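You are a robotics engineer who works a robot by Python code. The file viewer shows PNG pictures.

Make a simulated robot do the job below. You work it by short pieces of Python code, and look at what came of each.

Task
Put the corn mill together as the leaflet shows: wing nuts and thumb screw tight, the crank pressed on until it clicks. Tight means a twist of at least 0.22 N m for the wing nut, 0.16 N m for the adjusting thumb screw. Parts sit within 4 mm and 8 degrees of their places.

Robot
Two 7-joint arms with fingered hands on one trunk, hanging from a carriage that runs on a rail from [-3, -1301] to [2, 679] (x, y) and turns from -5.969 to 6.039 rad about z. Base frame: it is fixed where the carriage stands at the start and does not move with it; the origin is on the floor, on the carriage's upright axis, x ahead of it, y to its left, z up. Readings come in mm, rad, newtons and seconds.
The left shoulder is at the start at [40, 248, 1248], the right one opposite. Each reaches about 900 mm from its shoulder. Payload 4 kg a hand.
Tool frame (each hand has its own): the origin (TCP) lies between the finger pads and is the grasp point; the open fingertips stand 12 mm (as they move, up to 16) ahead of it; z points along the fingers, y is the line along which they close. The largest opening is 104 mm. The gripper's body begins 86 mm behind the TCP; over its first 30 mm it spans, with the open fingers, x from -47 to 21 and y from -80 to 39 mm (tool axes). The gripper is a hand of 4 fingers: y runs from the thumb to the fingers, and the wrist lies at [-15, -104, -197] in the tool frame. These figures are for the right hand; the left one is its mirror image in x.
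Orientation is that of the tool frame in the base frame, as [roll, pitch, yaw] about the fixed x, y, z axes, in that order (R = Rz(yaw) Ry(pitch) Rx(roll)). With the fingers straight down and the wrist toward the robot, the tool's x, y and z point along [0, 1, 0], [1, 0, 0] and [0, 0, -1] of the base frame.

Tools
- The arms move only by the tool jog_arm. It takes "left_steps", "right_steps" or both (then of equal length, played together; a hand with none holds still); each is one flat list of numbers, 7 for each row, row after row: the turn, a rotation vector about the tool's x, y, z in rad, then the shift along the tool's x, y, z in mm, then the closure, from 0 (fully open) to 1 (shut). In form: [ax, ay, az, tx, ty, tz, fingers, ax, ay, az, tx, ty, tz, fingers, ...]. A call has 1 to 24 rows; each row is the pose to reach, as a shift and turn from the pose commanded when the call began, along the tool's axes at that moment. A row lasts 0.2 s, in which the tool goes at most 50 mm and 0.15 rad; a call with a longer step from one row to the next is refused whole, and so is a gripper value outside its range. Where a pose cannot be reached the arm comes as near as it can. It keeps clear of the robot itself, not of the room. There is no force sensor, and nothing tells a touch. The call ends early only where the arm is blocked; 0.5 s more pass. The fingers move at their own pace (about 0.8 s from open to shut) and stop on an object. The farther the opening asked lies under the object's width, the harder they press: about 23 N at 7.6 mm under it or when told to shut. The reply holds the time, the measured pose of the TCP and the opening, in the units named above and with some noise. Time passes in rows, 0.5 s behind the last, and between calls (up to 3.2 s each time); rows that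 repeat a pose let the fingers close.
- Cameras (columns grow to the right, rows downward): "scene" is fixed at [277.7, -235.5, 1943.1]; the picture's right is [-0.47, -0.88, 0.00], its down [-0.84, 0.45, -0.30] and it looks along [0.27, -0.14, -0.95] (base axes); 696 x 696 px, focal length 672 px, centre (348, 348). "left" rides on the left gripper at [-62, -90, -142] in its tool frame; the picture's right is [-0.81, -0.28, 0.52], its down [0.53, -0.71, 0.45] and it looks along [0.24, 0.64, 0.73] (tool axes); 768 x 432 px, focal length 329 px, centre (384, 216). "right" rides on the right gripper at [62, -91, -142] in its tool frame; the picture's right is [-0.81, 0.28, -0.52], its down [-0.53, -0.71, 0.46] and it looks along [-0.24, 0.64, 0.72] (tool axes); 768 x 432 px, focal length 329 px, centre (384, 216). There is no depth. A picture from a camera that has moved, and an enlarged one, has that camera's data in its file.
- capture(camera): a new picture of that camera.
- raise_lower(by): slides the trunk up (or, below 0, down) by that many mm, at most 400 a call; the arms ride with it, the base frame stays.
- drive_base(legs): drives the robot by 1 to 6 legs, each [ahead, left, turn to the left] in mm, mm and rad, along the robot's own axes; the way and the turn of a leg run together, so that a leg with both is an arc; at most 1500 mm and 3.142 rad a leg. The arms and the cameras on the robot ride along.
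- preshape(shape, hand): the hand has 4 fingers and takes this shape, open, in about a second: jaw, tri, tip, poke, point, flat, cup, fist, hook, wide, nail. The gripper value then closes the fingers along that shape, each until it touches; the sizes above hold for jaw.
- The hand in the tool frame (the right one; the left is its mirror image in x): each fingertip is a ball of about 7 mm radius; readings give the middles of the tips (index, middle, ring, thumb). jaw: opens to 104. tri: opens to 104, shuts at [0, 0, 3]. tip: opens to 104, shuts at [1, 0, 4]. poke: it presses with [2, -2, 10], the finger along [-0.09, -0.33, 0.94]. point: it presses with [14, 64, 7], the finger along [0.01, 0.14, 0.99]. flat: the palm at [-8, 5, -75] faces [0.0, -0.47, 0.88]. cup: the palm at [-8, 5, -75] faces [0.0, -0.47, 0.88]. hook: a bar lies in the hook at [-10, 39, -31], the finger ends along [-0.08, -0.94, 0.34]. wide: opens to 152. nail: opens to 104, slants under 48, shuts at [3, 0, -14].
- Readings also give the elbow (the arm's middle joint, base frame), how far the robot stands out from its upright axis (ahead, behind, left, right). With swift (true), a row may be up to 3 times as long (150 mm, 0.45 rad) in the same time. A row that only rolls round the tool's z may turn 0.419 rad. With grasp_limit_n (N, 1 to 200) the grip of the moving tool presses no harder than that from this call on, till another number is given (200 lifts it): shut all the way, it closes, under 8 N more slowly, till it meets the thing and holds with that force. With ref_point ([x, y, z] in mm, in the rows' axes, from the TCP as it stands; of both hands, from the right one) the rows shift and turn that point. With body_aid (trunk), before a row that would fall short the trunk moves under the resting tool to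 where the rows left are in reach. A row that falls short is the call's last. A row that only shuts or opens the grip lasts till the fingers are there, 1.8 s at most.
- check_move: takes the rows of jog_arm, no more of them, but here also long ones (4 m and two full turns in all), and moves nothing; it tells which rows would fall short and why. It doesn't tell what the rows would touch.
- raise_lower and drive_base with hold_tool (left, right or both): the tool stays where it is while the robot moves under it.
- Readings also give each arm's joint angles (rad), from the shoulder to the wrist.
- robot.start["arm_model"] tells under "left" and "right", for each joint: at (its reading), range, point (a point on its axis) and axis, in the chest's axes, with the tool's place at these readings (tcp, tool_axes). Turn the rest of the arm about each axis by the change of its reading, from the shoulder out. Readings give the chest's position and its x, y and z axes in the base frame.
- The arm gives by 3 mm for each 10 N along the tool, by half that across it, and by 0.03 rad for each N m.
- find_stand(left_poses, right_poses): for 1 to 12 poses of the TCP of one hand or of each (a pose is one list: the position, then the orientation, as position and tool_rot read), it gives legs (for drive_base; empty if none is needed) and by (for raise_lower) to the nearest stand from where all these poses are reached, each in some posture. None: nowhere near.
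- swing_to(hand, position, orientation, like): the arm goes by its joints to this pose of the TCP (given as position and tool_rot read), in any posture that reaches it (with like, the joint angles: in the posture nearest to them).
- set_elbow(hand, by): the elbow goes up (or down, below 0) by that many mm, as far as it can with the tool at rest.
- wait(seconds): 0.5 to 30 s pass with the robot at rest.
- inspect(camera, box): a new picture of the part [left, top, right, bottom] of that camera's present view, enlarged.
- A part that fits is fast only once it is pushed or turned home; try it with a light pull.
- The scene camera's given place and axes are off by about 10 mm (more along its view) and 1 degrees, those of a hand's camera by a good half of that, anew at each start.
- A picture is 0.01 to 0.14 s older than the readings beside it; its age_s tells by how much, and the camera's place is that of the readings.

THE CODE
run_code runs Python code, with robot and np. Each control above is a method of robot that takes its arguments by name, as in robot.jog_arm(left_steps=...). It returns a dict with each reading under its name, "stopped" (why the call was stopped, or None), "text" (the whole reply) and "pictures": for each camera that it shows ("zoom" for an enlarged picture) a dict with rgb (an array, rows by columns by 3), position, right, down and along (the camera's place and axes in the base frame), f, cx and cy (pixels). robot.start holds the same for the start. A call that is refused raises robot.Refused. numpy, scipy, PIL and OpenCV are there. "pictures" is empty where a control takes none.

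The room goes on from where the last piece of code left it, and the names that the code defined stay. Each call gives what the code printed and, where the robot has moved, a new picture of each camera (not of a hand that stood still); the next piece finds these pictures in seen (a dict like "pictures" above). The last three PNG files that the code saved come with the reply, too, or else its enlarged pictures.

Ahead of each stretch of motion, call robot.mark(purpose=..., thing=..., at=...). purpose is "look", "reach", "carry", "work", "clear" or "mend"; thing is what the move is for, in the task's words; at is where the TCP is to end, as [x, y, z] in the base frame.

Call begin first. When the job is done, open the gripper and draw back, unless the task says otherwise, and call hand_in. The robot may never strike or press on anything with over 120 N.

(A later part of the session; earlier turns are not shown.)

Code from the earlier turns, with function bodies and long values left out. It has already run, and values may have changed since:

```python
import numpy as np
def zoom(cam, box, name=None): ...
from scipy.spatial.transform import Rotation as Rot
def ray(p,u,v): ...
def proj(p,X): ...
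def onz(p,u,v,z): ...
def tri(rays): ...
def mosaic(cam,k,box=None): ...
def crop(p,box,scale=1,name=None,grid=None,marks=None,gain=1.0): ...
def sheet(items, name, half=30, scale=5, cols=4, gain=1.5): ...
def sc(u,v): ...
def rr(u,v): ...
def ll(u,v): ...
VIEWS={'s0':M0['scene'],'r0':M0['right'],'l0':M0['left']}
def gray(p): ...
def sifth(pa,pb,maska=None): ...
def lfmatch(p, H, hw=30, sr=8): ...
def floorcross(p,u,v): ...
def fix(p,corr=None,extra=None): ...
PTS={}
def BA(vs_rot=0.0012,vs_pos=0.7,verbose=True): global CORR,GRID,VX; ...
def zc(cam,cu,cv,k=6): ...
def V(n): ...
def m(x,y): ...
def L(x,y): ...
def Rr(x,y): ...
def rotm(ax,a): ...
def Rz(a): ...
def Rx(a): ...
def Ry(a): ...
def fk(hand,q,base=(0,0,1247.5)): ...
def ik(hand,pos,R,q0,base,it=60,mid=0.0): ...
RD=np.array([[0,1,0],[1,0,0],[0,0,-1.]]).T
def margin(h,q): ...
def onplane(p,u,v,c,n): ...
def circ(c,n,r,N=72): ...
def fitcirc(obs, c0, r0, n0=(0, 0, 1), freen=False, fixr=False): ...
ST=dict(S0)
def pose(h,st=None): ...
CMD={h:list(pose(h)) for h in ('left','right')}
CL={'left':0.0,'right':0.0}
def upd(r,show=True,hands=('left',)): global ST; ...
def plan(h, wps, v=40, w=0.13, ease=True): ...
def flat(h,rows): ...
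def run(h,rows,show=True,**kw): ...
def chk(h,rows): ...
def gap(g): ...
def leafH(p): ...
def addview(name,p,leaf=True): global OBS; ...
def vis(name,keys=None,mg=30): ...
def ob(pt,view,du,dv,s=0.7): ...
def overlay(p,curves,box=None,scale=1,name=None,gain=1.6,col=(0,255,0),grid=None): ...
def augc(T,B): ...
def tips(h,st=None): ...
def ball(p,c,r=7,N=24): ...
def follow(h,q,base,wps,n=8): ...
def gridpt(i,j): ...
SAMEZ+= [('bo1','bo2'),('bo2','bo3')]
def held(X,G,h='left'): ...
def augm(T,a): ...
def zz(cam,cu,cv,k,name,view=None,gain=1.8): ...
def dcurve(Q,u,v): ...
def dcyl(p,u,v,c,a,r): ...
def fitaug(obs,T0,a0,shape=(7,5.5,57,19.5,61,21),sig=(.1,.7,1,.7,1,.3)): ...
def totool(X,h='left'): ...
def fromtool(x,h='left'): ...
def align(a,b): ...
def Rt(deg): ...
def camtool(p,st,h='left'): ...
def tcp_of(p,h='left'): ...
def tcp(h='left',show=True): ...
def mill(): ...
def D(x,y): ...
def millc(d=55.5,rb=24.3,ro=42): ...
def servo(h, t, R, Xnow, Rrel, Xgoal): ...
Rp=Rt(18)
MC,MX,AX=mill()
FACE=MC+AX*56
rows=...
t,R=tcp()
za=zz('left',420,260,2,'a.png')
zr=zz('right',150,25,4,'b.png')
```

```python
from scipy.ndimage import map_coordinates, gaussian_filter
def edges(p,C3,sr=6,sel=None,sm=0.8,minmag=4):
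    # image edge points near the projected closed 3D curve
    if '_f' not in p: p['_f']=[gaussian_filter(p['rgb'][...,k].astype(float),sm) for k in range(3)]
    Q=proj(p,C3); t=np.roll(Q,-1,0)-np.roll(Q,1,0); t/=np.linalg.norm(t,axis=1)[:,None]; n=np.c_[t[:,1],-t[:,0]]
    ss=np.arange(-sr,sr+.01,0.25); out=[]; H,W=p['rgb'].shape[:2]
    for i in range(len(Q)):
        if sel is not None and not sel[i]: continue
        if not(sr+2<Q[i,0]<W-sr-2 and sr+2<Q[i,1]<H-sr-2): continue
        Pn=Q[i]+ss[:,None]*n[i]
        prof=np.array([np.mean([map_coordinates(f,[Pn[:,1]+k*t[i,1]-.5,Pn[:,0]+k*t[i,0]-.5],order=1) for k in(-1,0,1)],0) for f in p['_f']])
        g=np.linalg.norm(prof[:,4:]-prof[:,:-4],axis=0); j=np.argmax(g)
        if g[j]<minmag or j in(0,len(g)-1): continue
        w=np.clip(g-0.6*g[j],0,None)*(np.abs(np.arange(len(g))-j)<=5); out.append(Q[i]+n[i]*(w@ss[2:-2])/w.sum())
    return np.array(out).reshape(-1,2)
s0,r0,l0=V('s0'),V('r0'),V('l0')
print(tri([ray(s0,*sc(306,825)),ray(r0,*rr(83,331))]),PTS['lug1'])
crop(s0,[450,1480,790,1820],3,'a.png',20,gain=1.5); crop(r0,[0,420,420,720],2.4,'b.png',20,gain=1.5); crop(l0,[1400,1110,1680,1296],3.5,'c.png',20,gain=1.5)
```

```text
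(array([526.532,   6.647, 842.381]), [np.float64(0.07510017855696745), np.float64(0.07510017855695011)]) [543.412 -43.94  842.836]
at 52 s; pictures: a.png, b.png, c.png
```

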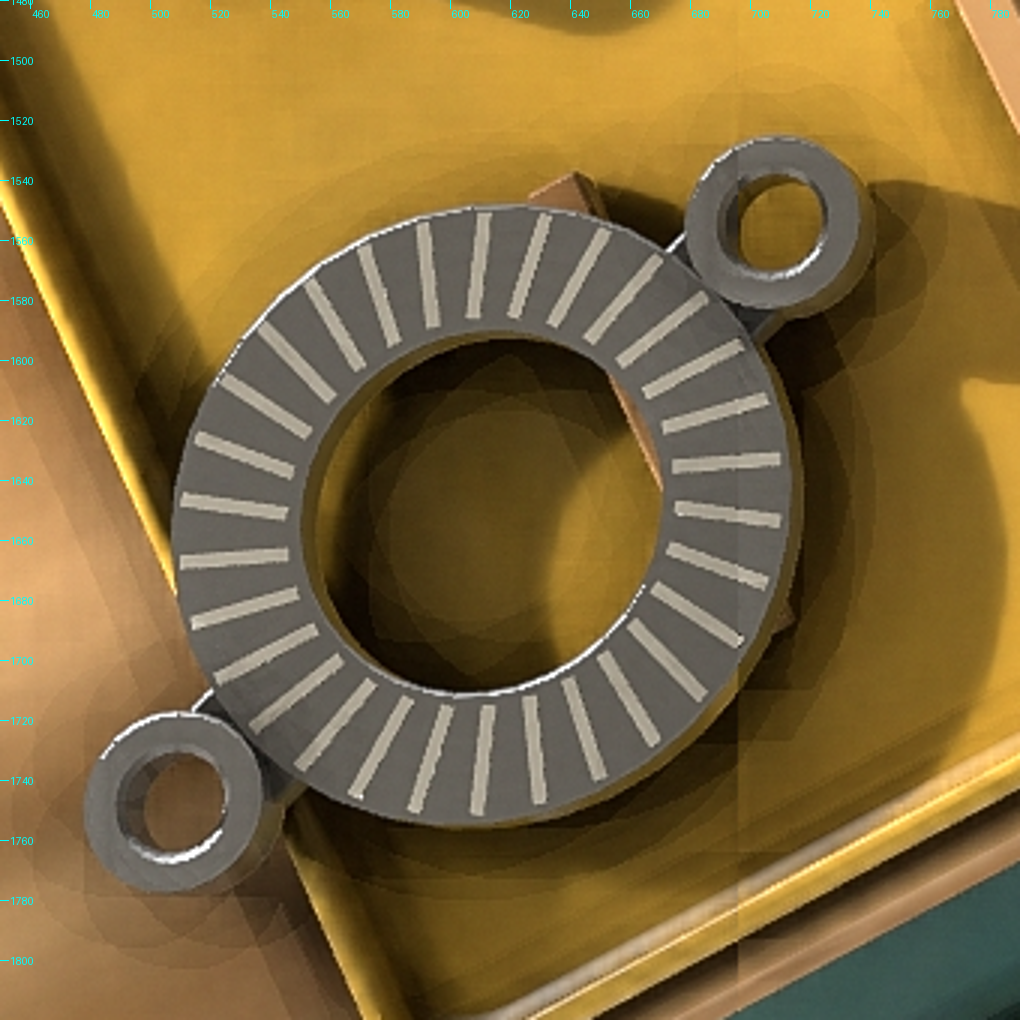

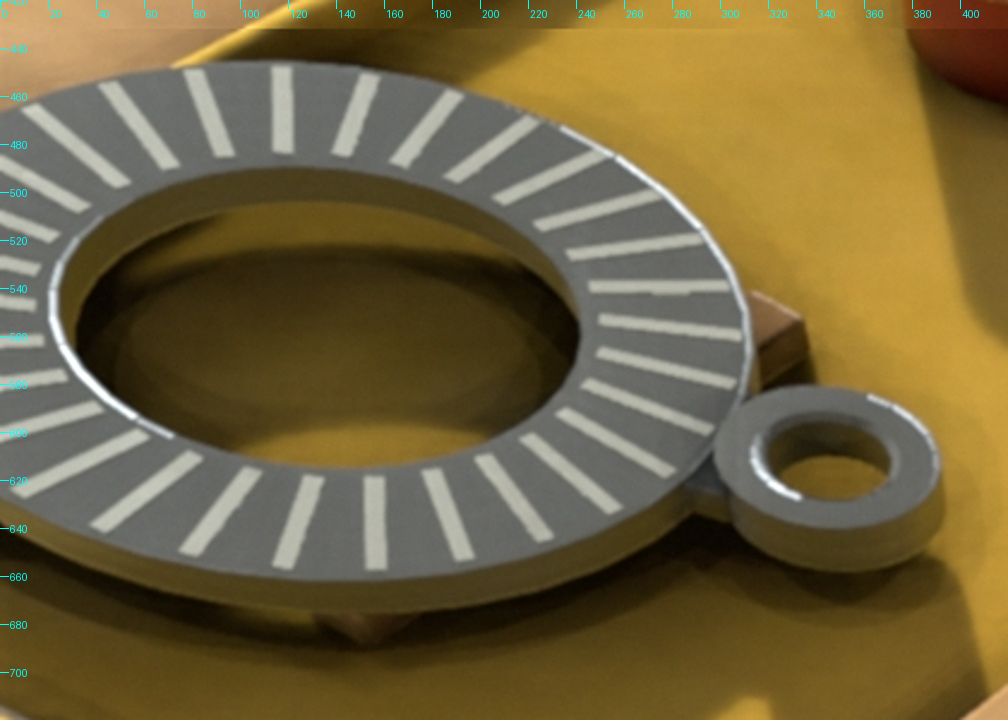

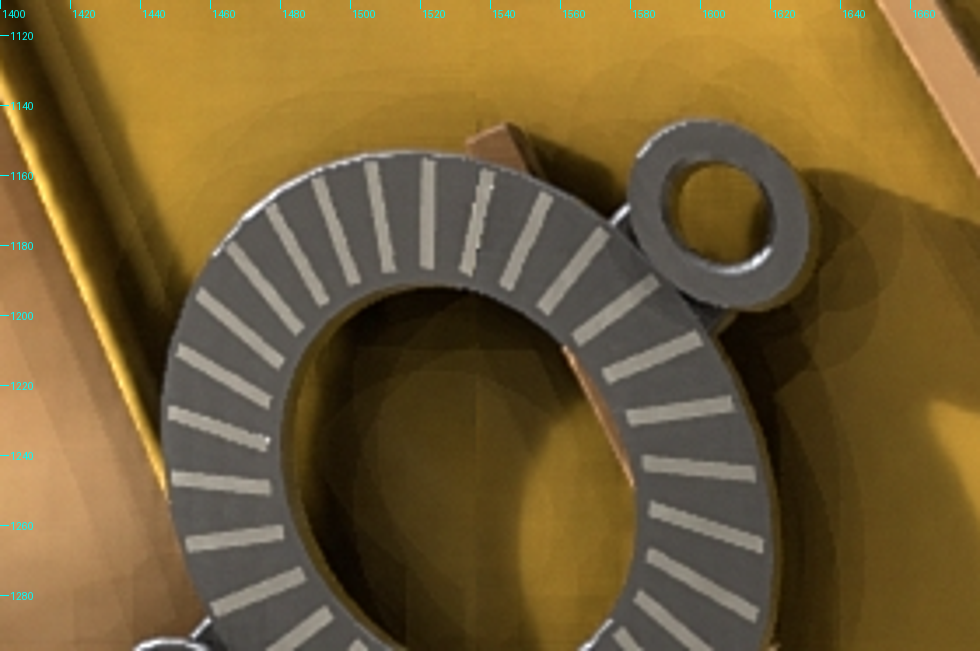

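```python
fs=lambda W:[(s0,450+x/3,1480+y/3) for x,y in W]; fr=lambda W:[(r0,x/2.4,420+y/2.4) for x,y in W]; fl=lambda W:[(l0,1400+x/3.5,1110+y/3.5) for x,y in W]
oo=fs([(171,535),(220,378),(330,258),(500,205),(660,250),(770,380),(790,500),(745,660),(620,785),(470,826),(330,800),(215,685)])+fr([(100,80),(290,61),(500,102),(680,205),(752,345),(700,455),(560,545),(370,580),(180,560),(30,510)])+fl([(161,420),(215,255),(400,151),(560,185),(720,340),(775,560)])
ii=fs([(301,520),(340,410),(420,348),(500,331),(600,365),(655,450),(662,520),(620,625),(540,680),(460,693),(380,665),(320,595)])+fr([(55,300),(110,215),(300,166),(480,210),(581,335),(530,420),(350,468),(180,440)])+fl([(280,440),(330,320),(430,285),(560,340),(636,500)])
RC,RR_,RN,e=fitcirc(oo,[526,6,842],42,freen=True); print(RC,RR_,RN,e)
print(fitcirc(ii,[526,6,842],25,freen=True))
lug2=onplane(s0,450+173/3,1480+803/3,PTS['lug1'],RN); print('lugs',PTS['lug1'],lug2,np.linalg.norm(lug2-PTS['lug1']),(lug2+PTS['lug1'])/2,(PTS['lug1']-RC)@RN)
print(fitcirc(fr([(30,545),(180,592),(370,612),(560,575),(680,515)]),RC-RN*6,42,RN,fixr=True))
overlay(r0,[circ(RC,RN,RR_),circ(RC-RN*6,RN,RR_),circ(PTS['lug1'],RN,11.5),circ(PTS['lug1']-RN*8,RN,11.5),circ(PTS['lug1'],RN,6.5)],box=[0,420,420,720],scale=2.4,name='a.png')
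print('rail top',tri([ray(s0,*sc(389,733)),ray(r0,*rr(303,390))]),'crank hub',PTS['hub'])
```

```text
[526.409   7.149 842.492] 41.988657098912995 [ 0.009 -0.023  1.   ] 0.8279204120301684
(array([526.623,   7.283, 841.736]), np.float64(24.4872839108835), array([-0.006, -0.03 ,  1.   ]), np.float64(0.550761446553908))
lugs [543.412 -43.94  842.836] [510.103  59.015 845.467] 108.24072928779972 [526.757   7.538 844.151] 1.6533086097048113
(array([520.657,   0.15 , 848.642]), 42, array([ 0.009, -0.023,  1.   ]), np.float64(0.4954986918222604))
a.png box [0, 420, 420, 720] scale 2.4
rail top (array([563.245, -83.894, 838.211]), [np.float64(1.02582879620739), np.float64(1.0258287962074923)]) crank hub [630.777   0.726 854.051]
at 52 s; pictures: a.png
```

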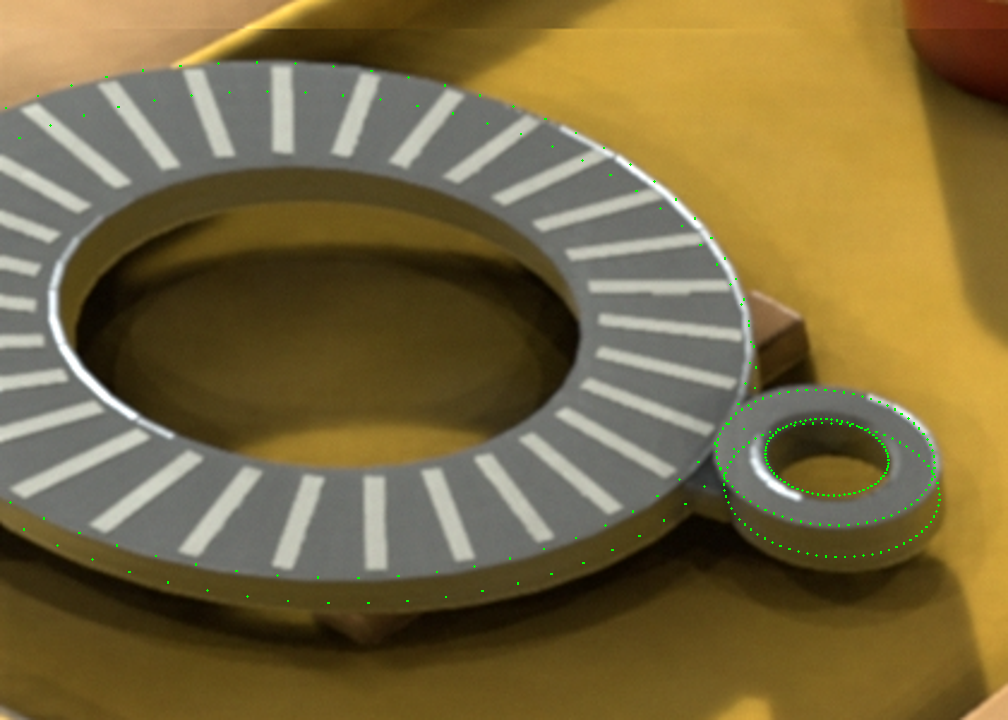

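```python
ld=lug2-PTS['lug1']; ld/=np.linalg.norm(ld); yaw=np.arctan2(-ld[0],ld[1]); print(np.degrees(yaw))
RN=np.array([0.002,-0.025,1]); RN/=np.linalg.norm(RN)
Rring=align([0,0,1.],RN)@Rz(yaw)@RD
rows=plan('left',[([603,-490,1012],Rt(16),gap(10)),([560,-200,1010],Rz(yaw*.6)@Rt(5),gap(70)),([528,0,935],Rring,gap(104))],v=45)
print(len(rows),chk('left',rows))
robot.mark(purpose='reach',thing='ring burr',at=[526,7,842])
r=run('left',rows,grasp_limit_n=200)
r=robot.preshape(shape='tri',hand='left'); upd(r); CL['left']=0; t,R=tcp()
zb=zz('scene',445,228,8,'b.png')
```

```text
17.92784959115761
14 every row is in reach
left fingertips at the last pose, as now bent (base frame): [[534.0, -2.0, 932.0], [531.0, 14.0, 932.0], [527.0, 30.0, 935.0], [517.0, -2.0, 932.0]]
t 55.2 stopped None
left [528.1   2.9 936. ] dev [0.1 2.9 1. ] rotdev [-0.001 -0.001  0.   ] gap 97.4 
 q [0.726, 2.042, -1.328, 2.222, 0.682, -0.731, 1.534] elbow [178.9, 122.4, 1342.0] 
 tips [[-6.1, 57.9, 2.9], [11.3, 59.0, 3.9], [26.9, 59.8, -0.5], [0.4, -59.7, 2.2]]
base [1.5, -399.9, -0.397] [-0.3, -401.9, 1246.6]
t 56.3 stopped None
left [528.4   3.2 936.3] dev [0.4 3.2 1.3] rotdev [ 0.003 -0.003  0.001] gap 97.5 
 q [0.728, 2.042, -1.326, 2.224, 0.682, -0.733, 1.536] elbow [178.9, 122.4, 1342.0] 
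 tips [[-8.3, 56.6, 3.1], [9.3, 59.2, 3.7], [25.0, -7.0, -52.4], [0.4, -59.7, 2.2]]
base [1.5, -399.9, -0.397] [-0.3, -401.9, 1246.6]
tcp [528.725   1.806 937.346] dev [0.725 1.806 2.346] rotdev [ 0.001 -0.003  0.   ]
at 57 s; pictures: scene, left, b.png
```

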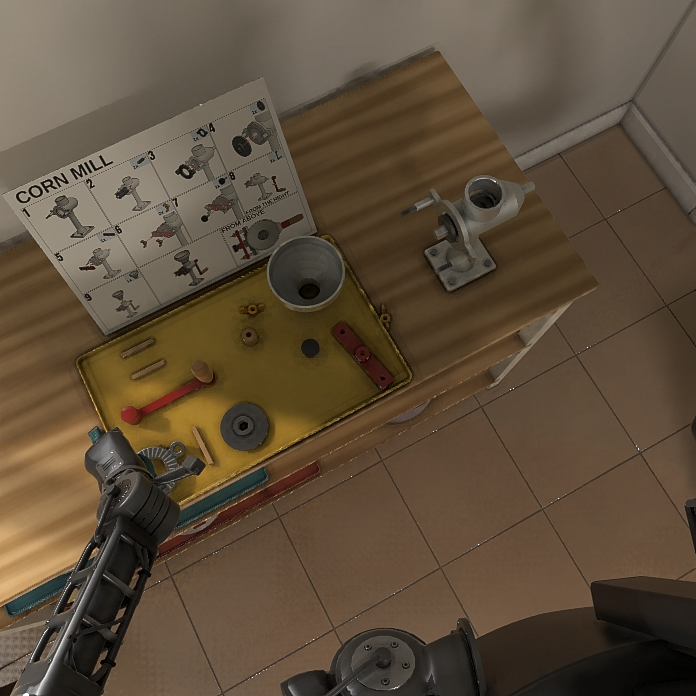

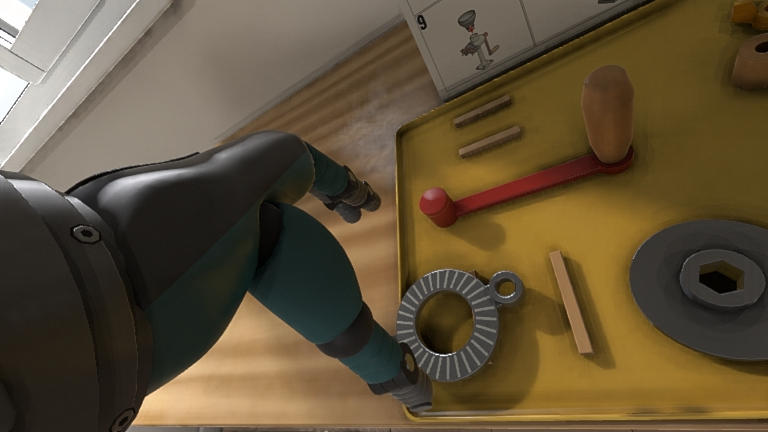

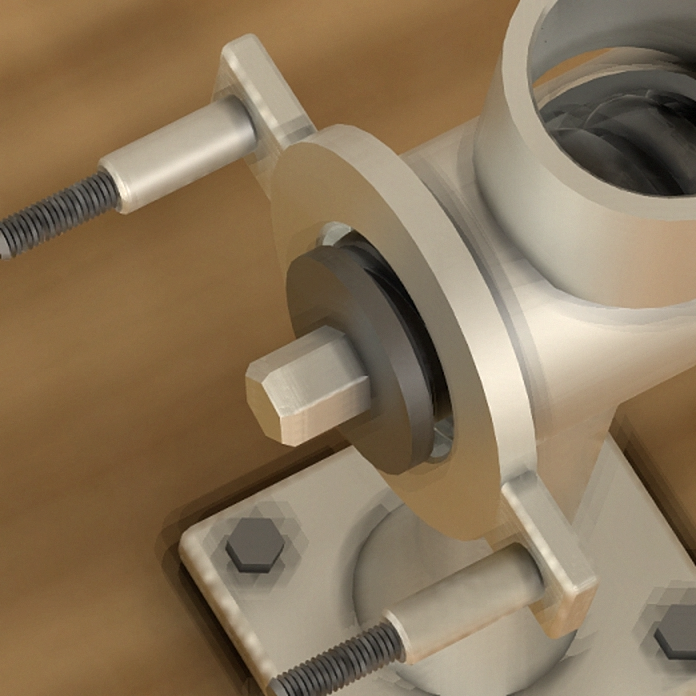

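```python
addview('l9',mosaic('left',2,[384,0,768,432]))
sheet(vis('l9',['hub','lug1','hexh','cyl','nut','lfBL'],mg=10),'a.png',half=50,scale=3)
_=overlay(zb,augm(FACE+AX*151.5,AX)[5:]+millc(56,25.3),box=[0,0,696,696],scale=1.4,name='b.png',gain=1.8)
```

```text
l9 leaflet pts 0
b.png box [0, 0, 696, 696] scale 1.4
at 59 s; pictures: a.png, b.png
```

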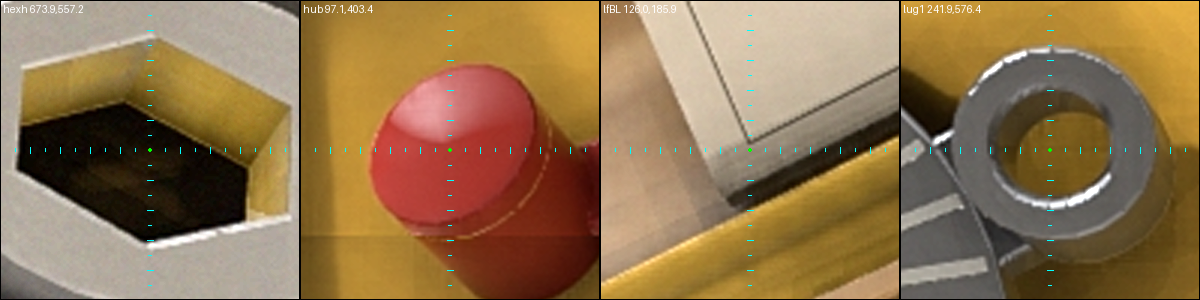

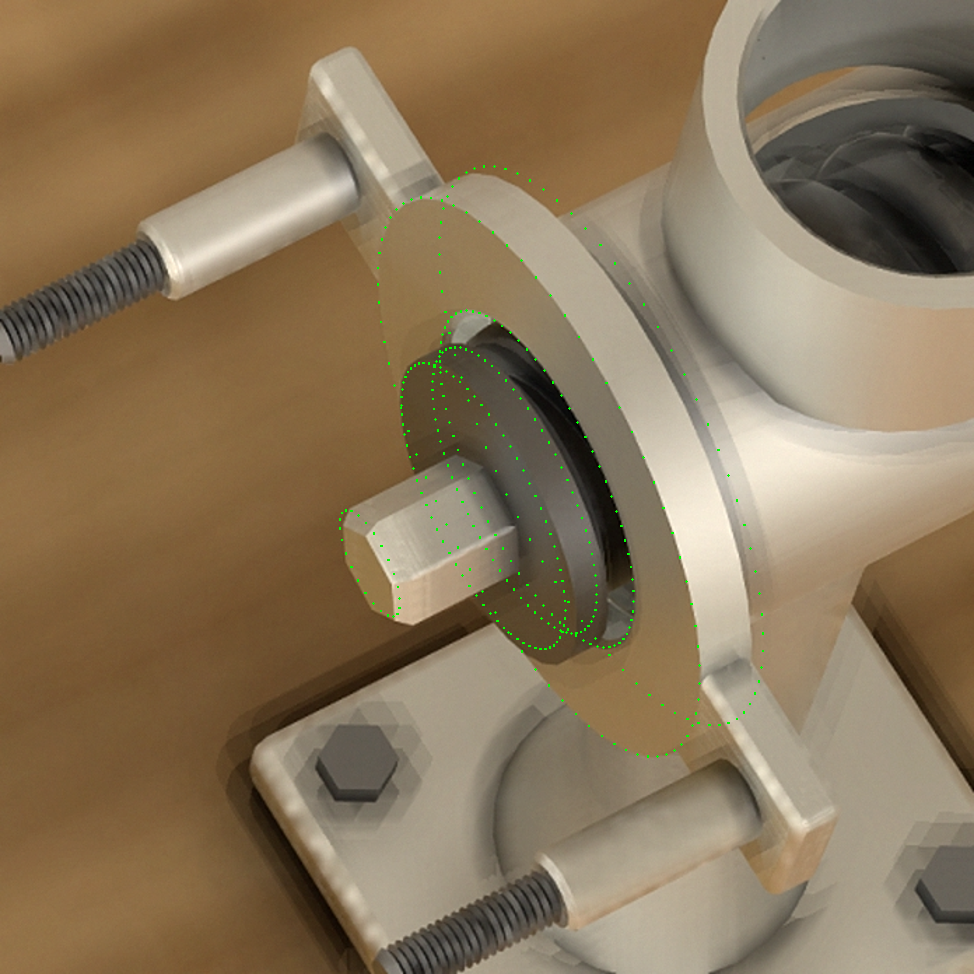

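```python
RCp=RC.copy(); l1p=PTS['lug1'].copy()
for k,d in dict(hexh=(1,-3.3),hub=(1,-2),lfBL=(0,-2),lug1=(1,-2.3)).items(): ob(k,'l9',*d)
s=BA(); MC,MX,AX=mill(); FACE=MC+AX*56; print(FACE,AX)
sh=PTS['lug1']-l1p; RC=RC+sh; lug2=lug2+sh; RC=np.array([(RC[0]+(lug2[0]+PTS['lug1'][0])/2)/2,(RC[1]+(lug2[1]+PTS['lug1'][1])/2)/2,RC[2]]); print('ring',RC,sh)
G=RC-RN*3.75+RN*3.4
rows=plan('left',[(G+[0,-1,30]-[0,0,1],Rring,gap(94)),(G+[0,-1,0]-[0,0,1],Rring,gap(94))],v=25)
robot.mark(purpose='reach',thing='ring burr',at=[float(v) for v in G])
r=run('left',rows); t,R=tcp()
print((t+np.array(ST['left_fingertips'])@R.T-RC)@Rring)
za=fix(zc('left',385,290,1.8)); tp=t+np.array(ST['left_fingertips'])@R.T
_=overlay(za,[circ(RC,RN,42),circ(RC,RN,24.5)]+[ball(za,q,6.5) for q in tp[[0,1,3]]],box=[0,0,768,432],scale=1.3,name='a.png')
```

```text
cost 16.652679926806144 grid [433.031 -77.665 333.163  -0.004]
scene [-1.475 -0.239  0.438] [ -5.88    0.332 -12.2  ] sd [0.08  0.062 0.071] [1.889 2.431 1.872]
left [-0.141 -0.701 -0.082] [ 1.819 -3.946 -8.226] sd [0.1   0.08  0.069] [1.668 2.015 1.664]
right [-0.398  0.147  0.08 ] [ 2.374  2.971 -2.603] sd [0.099 0.086 0.083] [1.728 2.083 1.73 ]
{'s0': 0.07, 'r0': 0.12, 'l0': 0.07, 's2': 0.19, 'l1': 0.1, 'l2': 0.04, 'r1': 0.22, 'l5': 0.07, 'l7': 0.18, 'l8': 0.17, 'l9': 0.16, 'floor': 0.24}
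barA [ 594.496 -380.961  833.959] [2.199 1.547 1.611]
barB [ 488.599 -402.628  833.975] [2.163 1.522 1.637]
barC [ 541.597 -391.767  844.297] [2.296 1.562 2.496]
bo1 [ 648.063 -597.729  836.882] [2.334 1.594 1.454]
bo2 [ 584.129 -597.48   836.748] [2.276 1.573 1.453]
bo3 [ 583.793 -671.612  836.66 ] [2.297 1.611 1.469]
cyl [ 662.568 -234.376  849.128] [2.208 1.593 1.607]
hexh [ 527.056 -156.381  842.408] [2.182 1.541 1.778]
hub [631.85    0.986 853.896] [2.244 1.66  1.777]
lfBL [793.068 -21.993 832.032] [2.335 1.715 1.813]
lug1 [544.49  -43.641 842.629] [2.203 1.611 1.836]
nut [ 706.582 -261.194  835.301] [2.235 1.611 1.642]
nut2 [ 581.718 -459.886  831.378] [2.208 1.54  1.7  ]
screw [ 586.356 -315.563  866.489] [2.202 1.555 1.771]
stF [ 670.218 -528.671 1005.888] [2.23  1.552 1.674]
stN [ 562.153 -528.289 1005.889] [2.174 1.509 1.69 ]
[ 615.988 -584.48  1005.889] [-0.004 -1.     0.   ]
ring [527.662   7.642 842.285] [ 1.079  0.298 -0.206]
t 61.0 stopped None
left [526.    7.3 840.6] dev [-1.661  0.649 -0.335] rotdev [ 0.002 -0.002  0.001] gap 96.0 
 q [0.714, 1.838, -1.525, 2.073, 0.358, -0.698, 1.787] elbow [219.5, 123.2, 1291.1] 
 tips [[-7.7, 54.2, 3.8], [8.5, 53.0, 3.7], [24.7, -6.3, -55.1], [0.2, -53.7, 3.4]]
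base [1.5, -399.9, -0.397] [-0.3, -401.9, 1246.6]
tcp [527.857   6.319 839.839] dev [ 0.196 -0.332 -1.097] rotdev [ 0.002 -0.001 -0.   ]
[[ -9.078  53.97    6.13 ]
 [  7.122  52.771   6.008]
 [ 23.243  -6.629 -52.712]
 [ -1.168 -53.93    5.905]]
a.png box [0, 0, 768, 432] scale 1.3
at 61 s; pictures: scene, left, a.png
```

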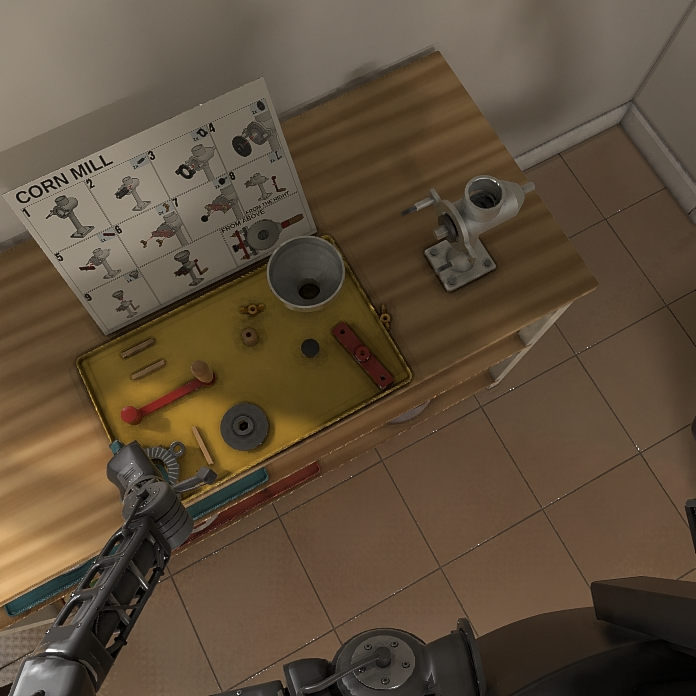

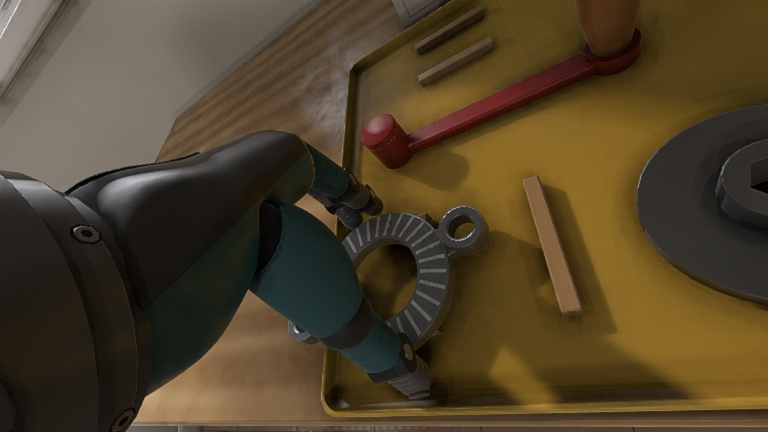

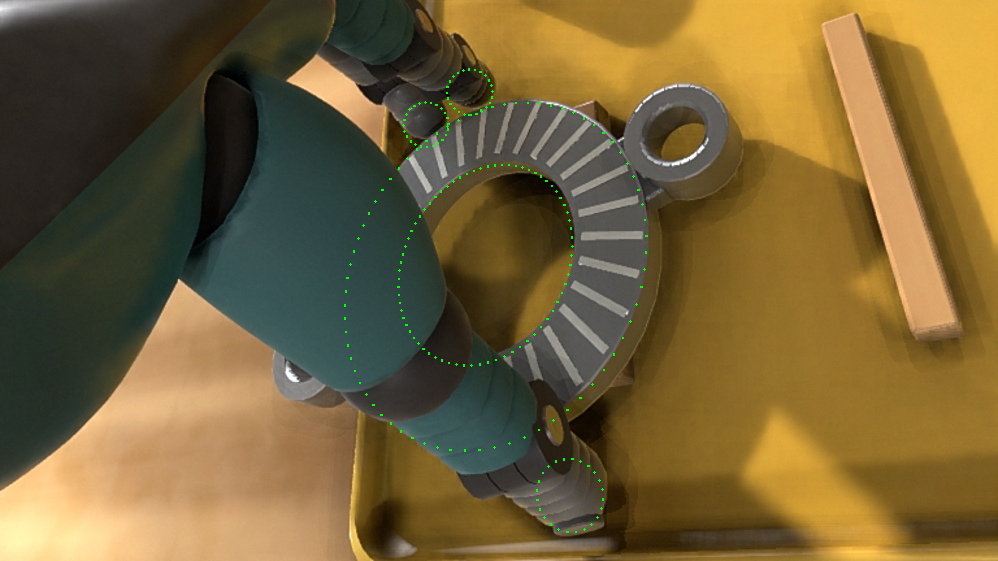

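```python
p0=CMD['left'][0]+Rring@np.array([1.0,0,-1.8])
r=run('left',[(p0,Rring,gap(90)),(p0,Rring,1.0)]); t,R=tcp()
print((t+np.array(ST['left_fingertips'])@R.T-RC)@Rring)
GA=(t,R)
def ringc(C,N,ld): return [circ(C,N,42),circ(C,N,24.5)]+[circ(C+N*1.7+s*54*ld,N,r_,36) for s in(-1,1) for r_ in (11.5,)]
ld=(lug2-PTS['lug1']); ld/=np.linalg.norm(ld)
robot.mark(purpose='carry',thing='ring burr',at=[616,-515,1006])
r=run('left',plan('left',[(p0+[0,0,35],Rring,1)],v=14)); t,R=tcp()
def heldT(X,G,t,R): return (np.atleast_2d(X)-G[0])@G[1]@R.T+t
za=fix(zc('left',400,290,2))
_=overlay(za,[heldT(c,GA,t,R) for c in ringc(RC,RN,ld)],box=[0,0,768,432],scale=1.3,name='a.png')
```

```text
t 62.1 stopped None
left [527.7   7.6 843.2] dev [0.343 0.043 0.441] rotdev [ 0.003 -0.003  0.001] gap 90.5 
 q [0.714, 1.845, -1.52, 2.077, 0.365, -0.698, 1.78] elbow [223.6, 122.6, 1291.2] 
 tips [[-8.2, 49.0, 7.1], [9.3, 43.0, 3.7], [24.7, -6.3, -55.1], [0.2, -52.9, 2.8]]
base [1.5, -399.9, -0.397] [-0.2, -401.9, 1246.6]
tcp [526.47    8.02  841.998] dev [-0.887  0.464 -0.761] rotdev [ 0.001 -0.002  0.002]
[[ -7.37   48.014   7.294]
 [ 10.116  41.968   3.904]
 [ 25.397  -7.493 -54.791]
 [  0.803 -53.914   3.213]]
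t 63.3 stopped None
left [523.9   8.  877.9] dev [-3.457  0.443  0.141] rotdev [ 0.003 -0.003  0.001] gap 89.2 
 q [0.714, 1.93, -1.454, 2.143, 0.471, -0.702, 1.693] elbow [201.4, 122.8, 1312.3] 
 tips [[-7.6, 44.9, 5.9], [8.7, 43.9, 3.9], [25.5, -5.8, -64.7], [-0.6, -47.4, 5.4]]
base [1.5, -399.9, -0.397] [-0.4, -402.0, 1246.5]
tcp [525.167   7.441 877.428] dev [-2.19  -0.115 -0.331] rotdev [ 0.002 -0.001  0.002]
a.png box [0, 0, 768, 432] scale 1.3
at 63 s; pictures: scene, left, a.png
```

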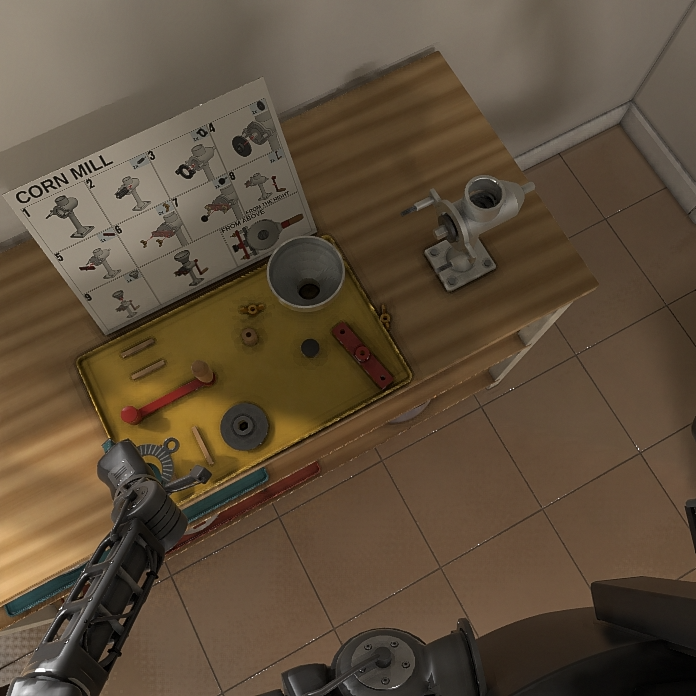

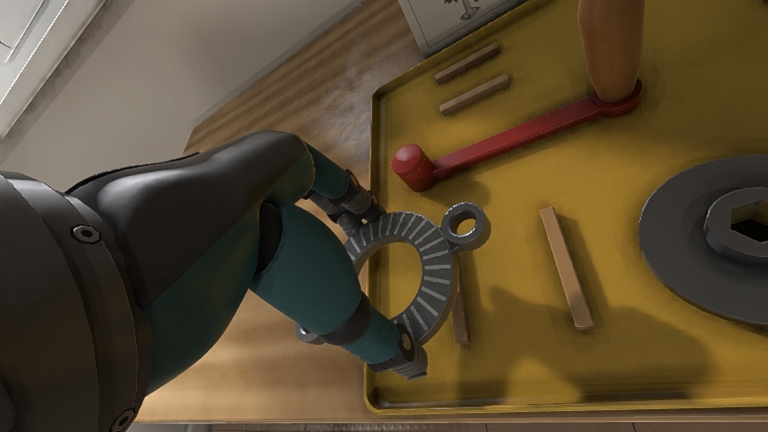

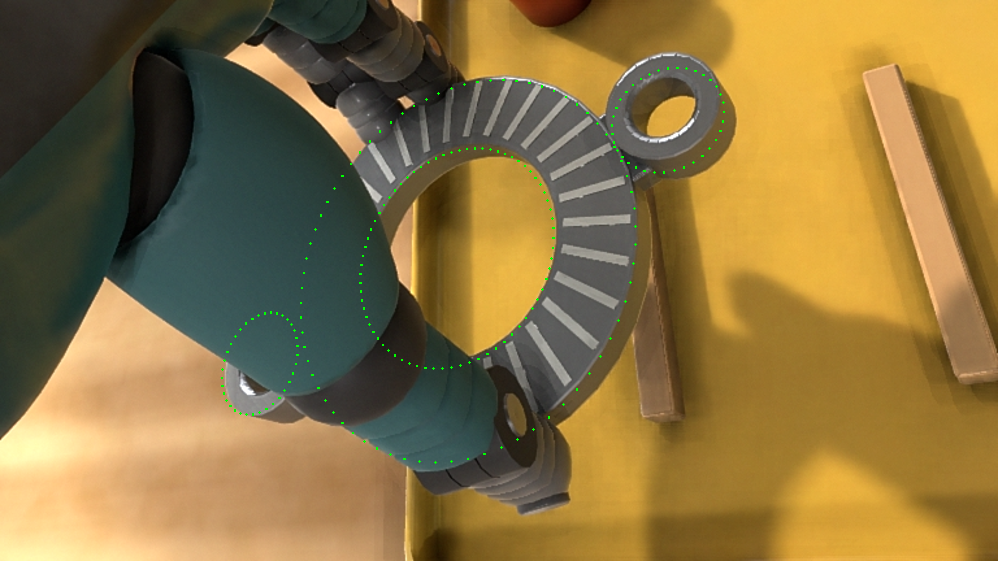

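```python
RMm=np.c_[-MX,[0,0,-1.],AX]
def sl(Ra,Rb,a): return Rot.from_rotvec(a*Rot.from_matrix(Rb@Ra.T).as_rotvec()).as_matrix()@Ra
rows=plan('left',[([535,-50,975],sl(Rring,RMm,.2),1),([570,-270,1035],sl(Rring,RMm,.68),1),([608,-455,1020],RMm,1),([616,-506,1008],RMm,1)],v=42,w=0.13)
print(len(rows),chk('left',rows))
r=run('left',rows); t,R=tcp()
addview('l10',mosaic('left',3,[256,0,768,432]),leaf=False)
crop(VIEWS['l10'],[0,0,1536,1296],0.7,'a.png',100,gain=1.8)
zb=zz('scene',425,238,6,'b.png')
```

```text
17 every row is in reach
left fingertips at the last pose, as now bent (base frame): [[624.0, -511.0, 963.0], [607.0, -509.0, 964.0], [591.0, -440.0, 1014.0], [617.0, -510.0, 1055.0]]
t 67.2 stopped None
left [ 615.2 -503.9 1006.5] dev [-0.8  2.1 -1.5] rotdev [-0.001  0.001  0.003] gap 87.2 
 q [0.883, 0.935, -1.019, 1.653, 1.808, -0.836, 2.321] elbow [384.8, -28.2, 1123.7] 
 tips [[-7.6, 44.9, 5.9], [8.7, 43.9, 3.9], [24.7, -4.2, -65.2], [0.1, -45.6, 5.2]]
base [1.5, -399.9, -0.397] [-1.7, -399.2, 1245.8]
tcp [ 616.204 -503.927 1006.821] dev [ 0.204  2.073 -1.179] rotdev [0.001 0.002 0.004]
at 67 s; pictures: scene, left, a.png, b.png
```

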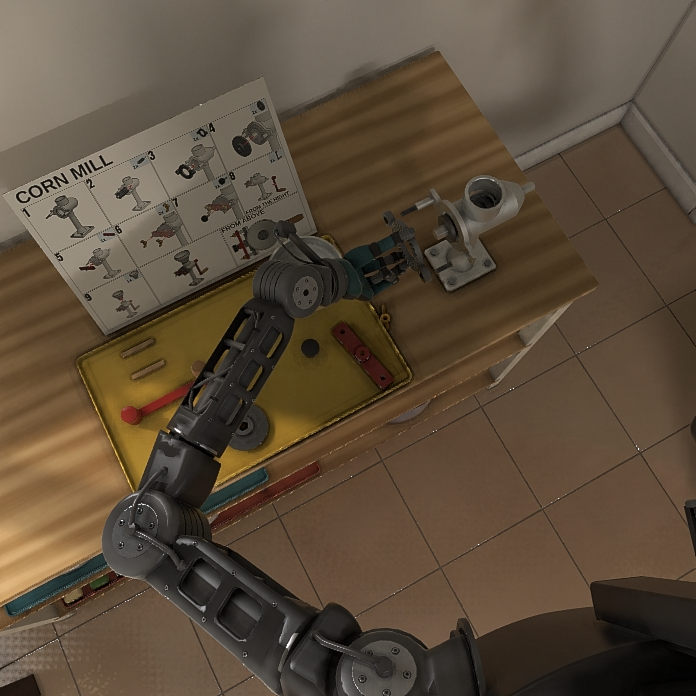

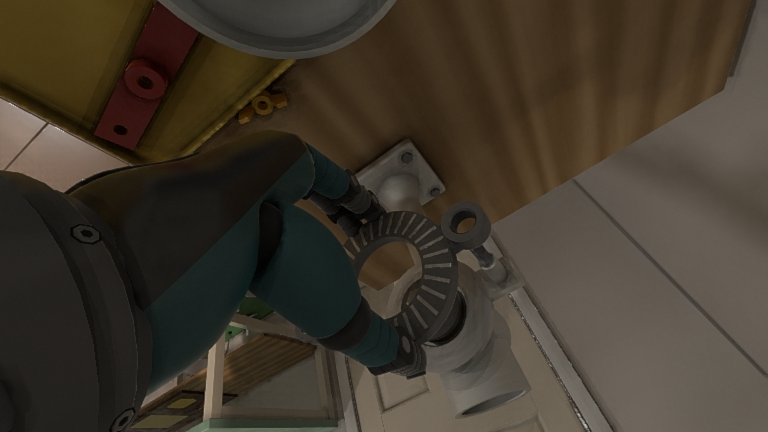

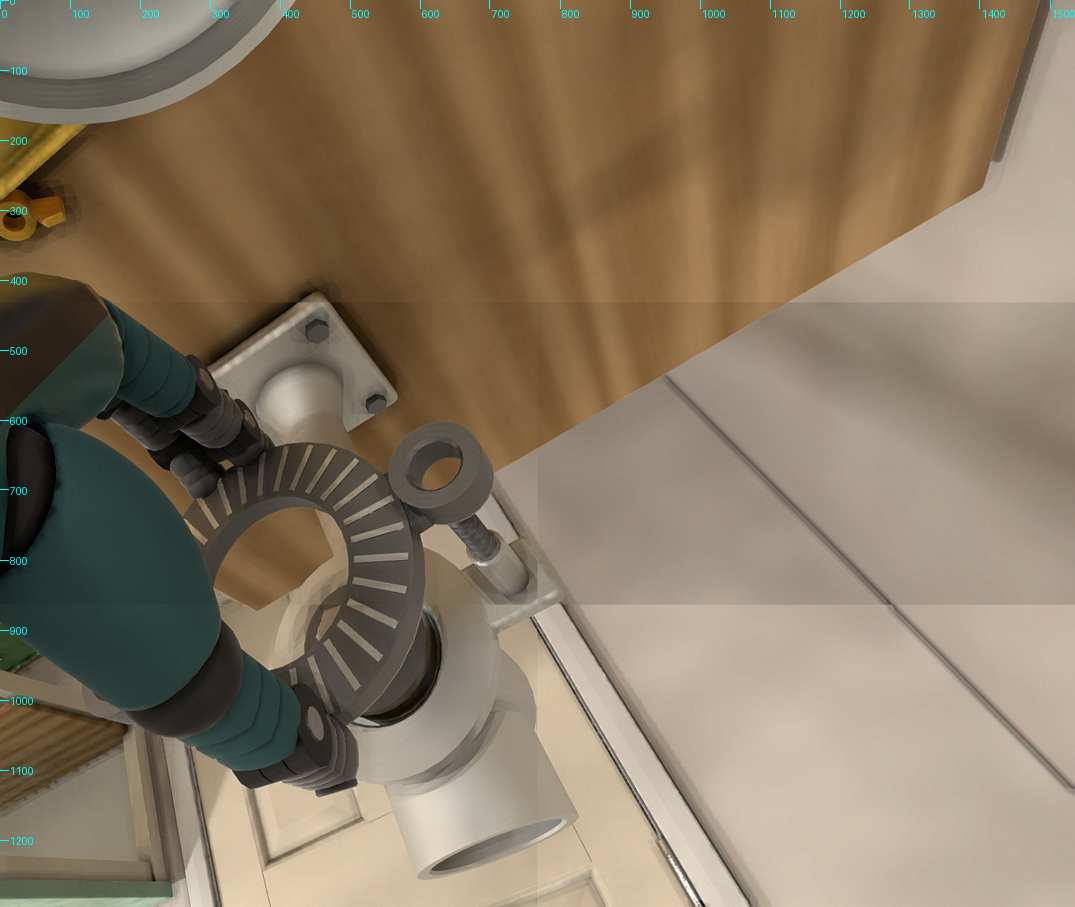

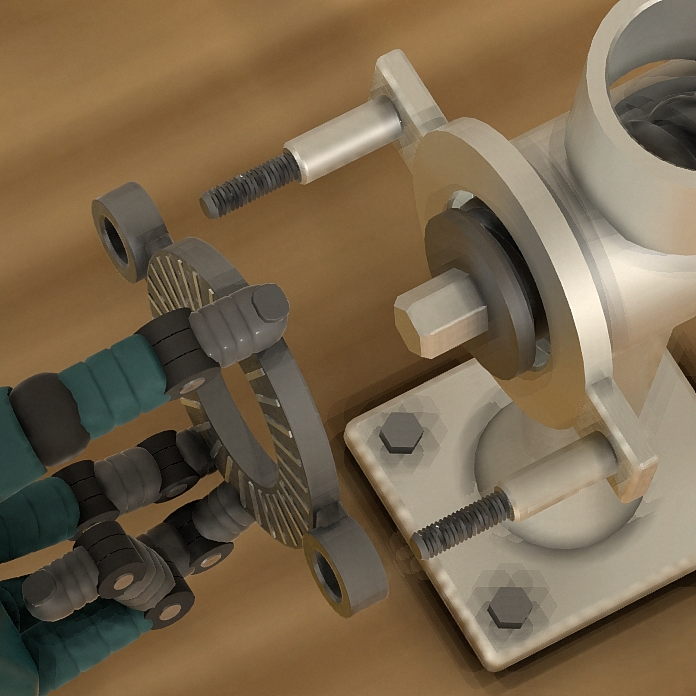

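```python
addview('l10',mosaic('left',3,[0,0,512,432]),leaf=False)
PTS['bo4']=PTS['bo1']+PTS['bo3']-PTS['bo2']
sheet(vis('l10',['bo1','bo4','barB','barC','nut2'])+vis('r1',['bo4']),'a.png',half=50,scale=3)
za=zz('left',440,258,4,'b.png',gain=2.5); zb=zz('scene',411,246,8,'c.png',gain=2.2)
```

```text
at 67 s; pictures: a.png, b.png, c.png
```

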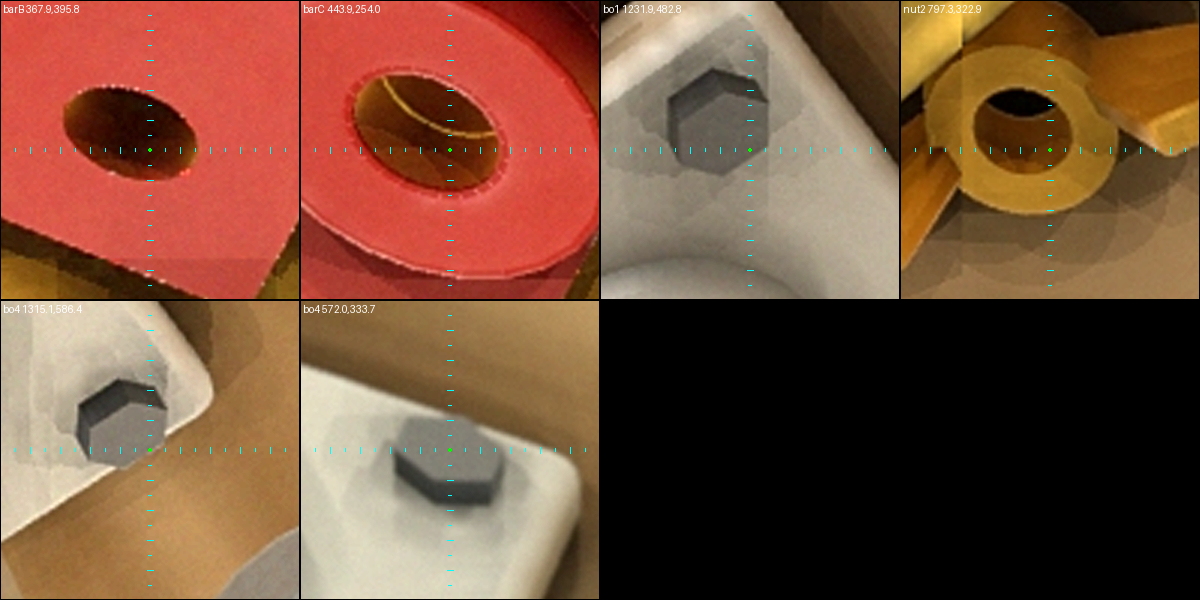

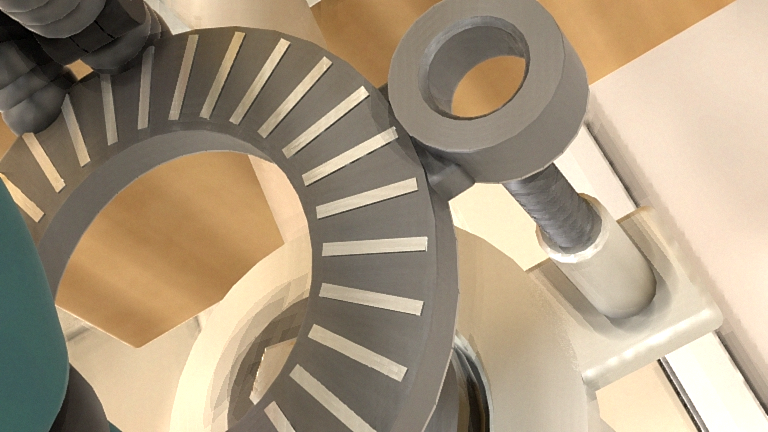

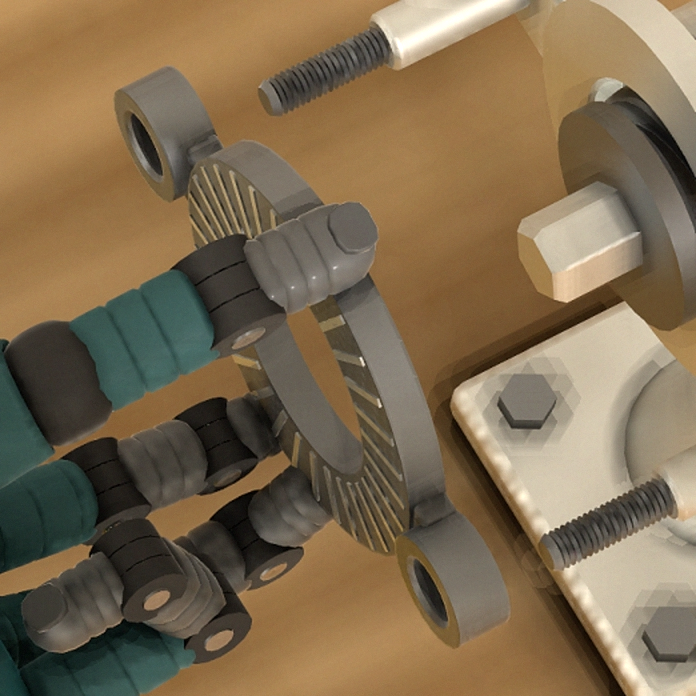

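```python
old={k:PTS[k].copy() for k in PTS}
for k,d in dict(barB=(-6.7,-5.7),barC=(-7.7,-6),bo1=(-9.2,-5.7),nut2=(-9.3,-6.7),bo4=(-7.2,-5)).items(): ob(k,'l10',*d)
ob('bo4','r1',0,-.7); SAMEZ.append(('bo3','bo4'))
s=BA(); MC,MX,AX=mill(); FACE=MC+AX*56; print(FACE,AX)
for k,v in VX.items(): print(k,v[:3]*1000,v[3:])
za=zz('left',440,258,4,'b.png','l10',gain=2.5); zb=zz('scene',411,246,8,'c.png',gain=2.2)
```

```text
cost 18.305287741658 grid [430.663 -77.732 332.88   -0.003]
scene [-1.491 -0.239  0.42 ] [ -5.041   2.126 -11.149] sd [0.072 0.056 0.06 ] [1.192 1.728 1.572]
left [-0.168 -0.708 -0.082] [ 2.825 -1.883 -8.613] sd [0.089 0.07  0.063] [1.091 0.928 1.158]
right [-0.401  0.128  0.068] [ 1.463  4.816 -2.763] sd [0.091 0.077 0.078] [1.155 1.129 1.637]
{'s0': 0.07, 'r0': 0.13, 'l0': 0.07, 's2': 0.18, 'l1': 0.1, 'l2': 0.04, 'r1': 0.24, 'l5': 0.07, 'l7': 0.18, 'l8': 0.16, 'l9': 0.17, 'l10': 0.19, 'floor': 0.24}
barA [ 592.402 -380.802  832.998] [1.064 1.081 1.03 ]
barB [ 486.559 -402.532  833.039] [1.088 1.086 1.03 ]
barC [ 539.606 -391.7    843.137] [1.071 1.072 1.043]
bo1 [ 645.995 -597.384  835.904] [1.075 1.116 1.056]
bo2 [ 582.085 -597.171  835.85 ] [1.066 1.114 1.071]
bo3 [ 581.752 -671.229  835.833] [1.077 1.158 1.084]
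bo4 [ 645.938 -671.467  835.969] [1.124 1.18  1.087]
cyl [ 660.411 -234.268  848.104] [1.076 1.092 1.026]
hexh [ 524.95  -156.381  841.403] [1.154 1.073 1.331]
hub [629.643   0.935 852.857] [1.226 1.154 1.289]
lfBL [790.774 -21.975 830.952] [1.283 1.167 1.33 ]
lug1 [542.341 -43.698 841.619] [1.194 1.125 1.37 ]
nut [ 704.413 -261.076  834.22 ] [1.086 1.097 1.088]
nut2 [ 579.74  -459.608  830.021] [1.052 1.075 1.033]
screw [ 584.271 -315.457  865.436] [1.106 1.087 1.295]
stF [ 668.211 -528.441 1004.711] [1.098 1.065 1.09 ]
stN [ 560.202 -528.096 1004.712] [1.06  1.059 1.119]
[ 614.028 -584.268 1004.711] [-0.003 -1.     0.   ]
r0 [-0.347  0.125  0.15 ] [ 0.224 -0.011 -0.042]
l0 [ 0.111  0.194 -1.409] [0.335 0.352 0.293]
l1 [-0.037  0.357  0.147] [ 0.61   0.283 -0.082]
l2 [ 0.524 -0.056 -0.477] [-0.086 -0.731  0.013]
r1 [ 0.2   -0.075 -0.123] [-0.195  0.097  0.015]
l4 [ 0. -0. -0.] [-0.  0.  0.]
l5 [-0.395 -0.033  0.059] [-0.242  0.313 -0.341]
l6 [-0. -0. -0.] [ 0. -0. -0.]
l7 [ 1.596 -1.098  1.125] [ 0.119 -0.85   0.191]
l8 [-1.182  0.557 -0.189] [-0.471 -0.183 -0.143]
l9 [-0.435 -0.073  0.37 ] [-0.289  0.505  0.07 ]
l10 [-0.101 -0.149  0.25 ] [ 0.102  0.122 -0.077]
at 67 s; pictures: b.png, c.png
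```

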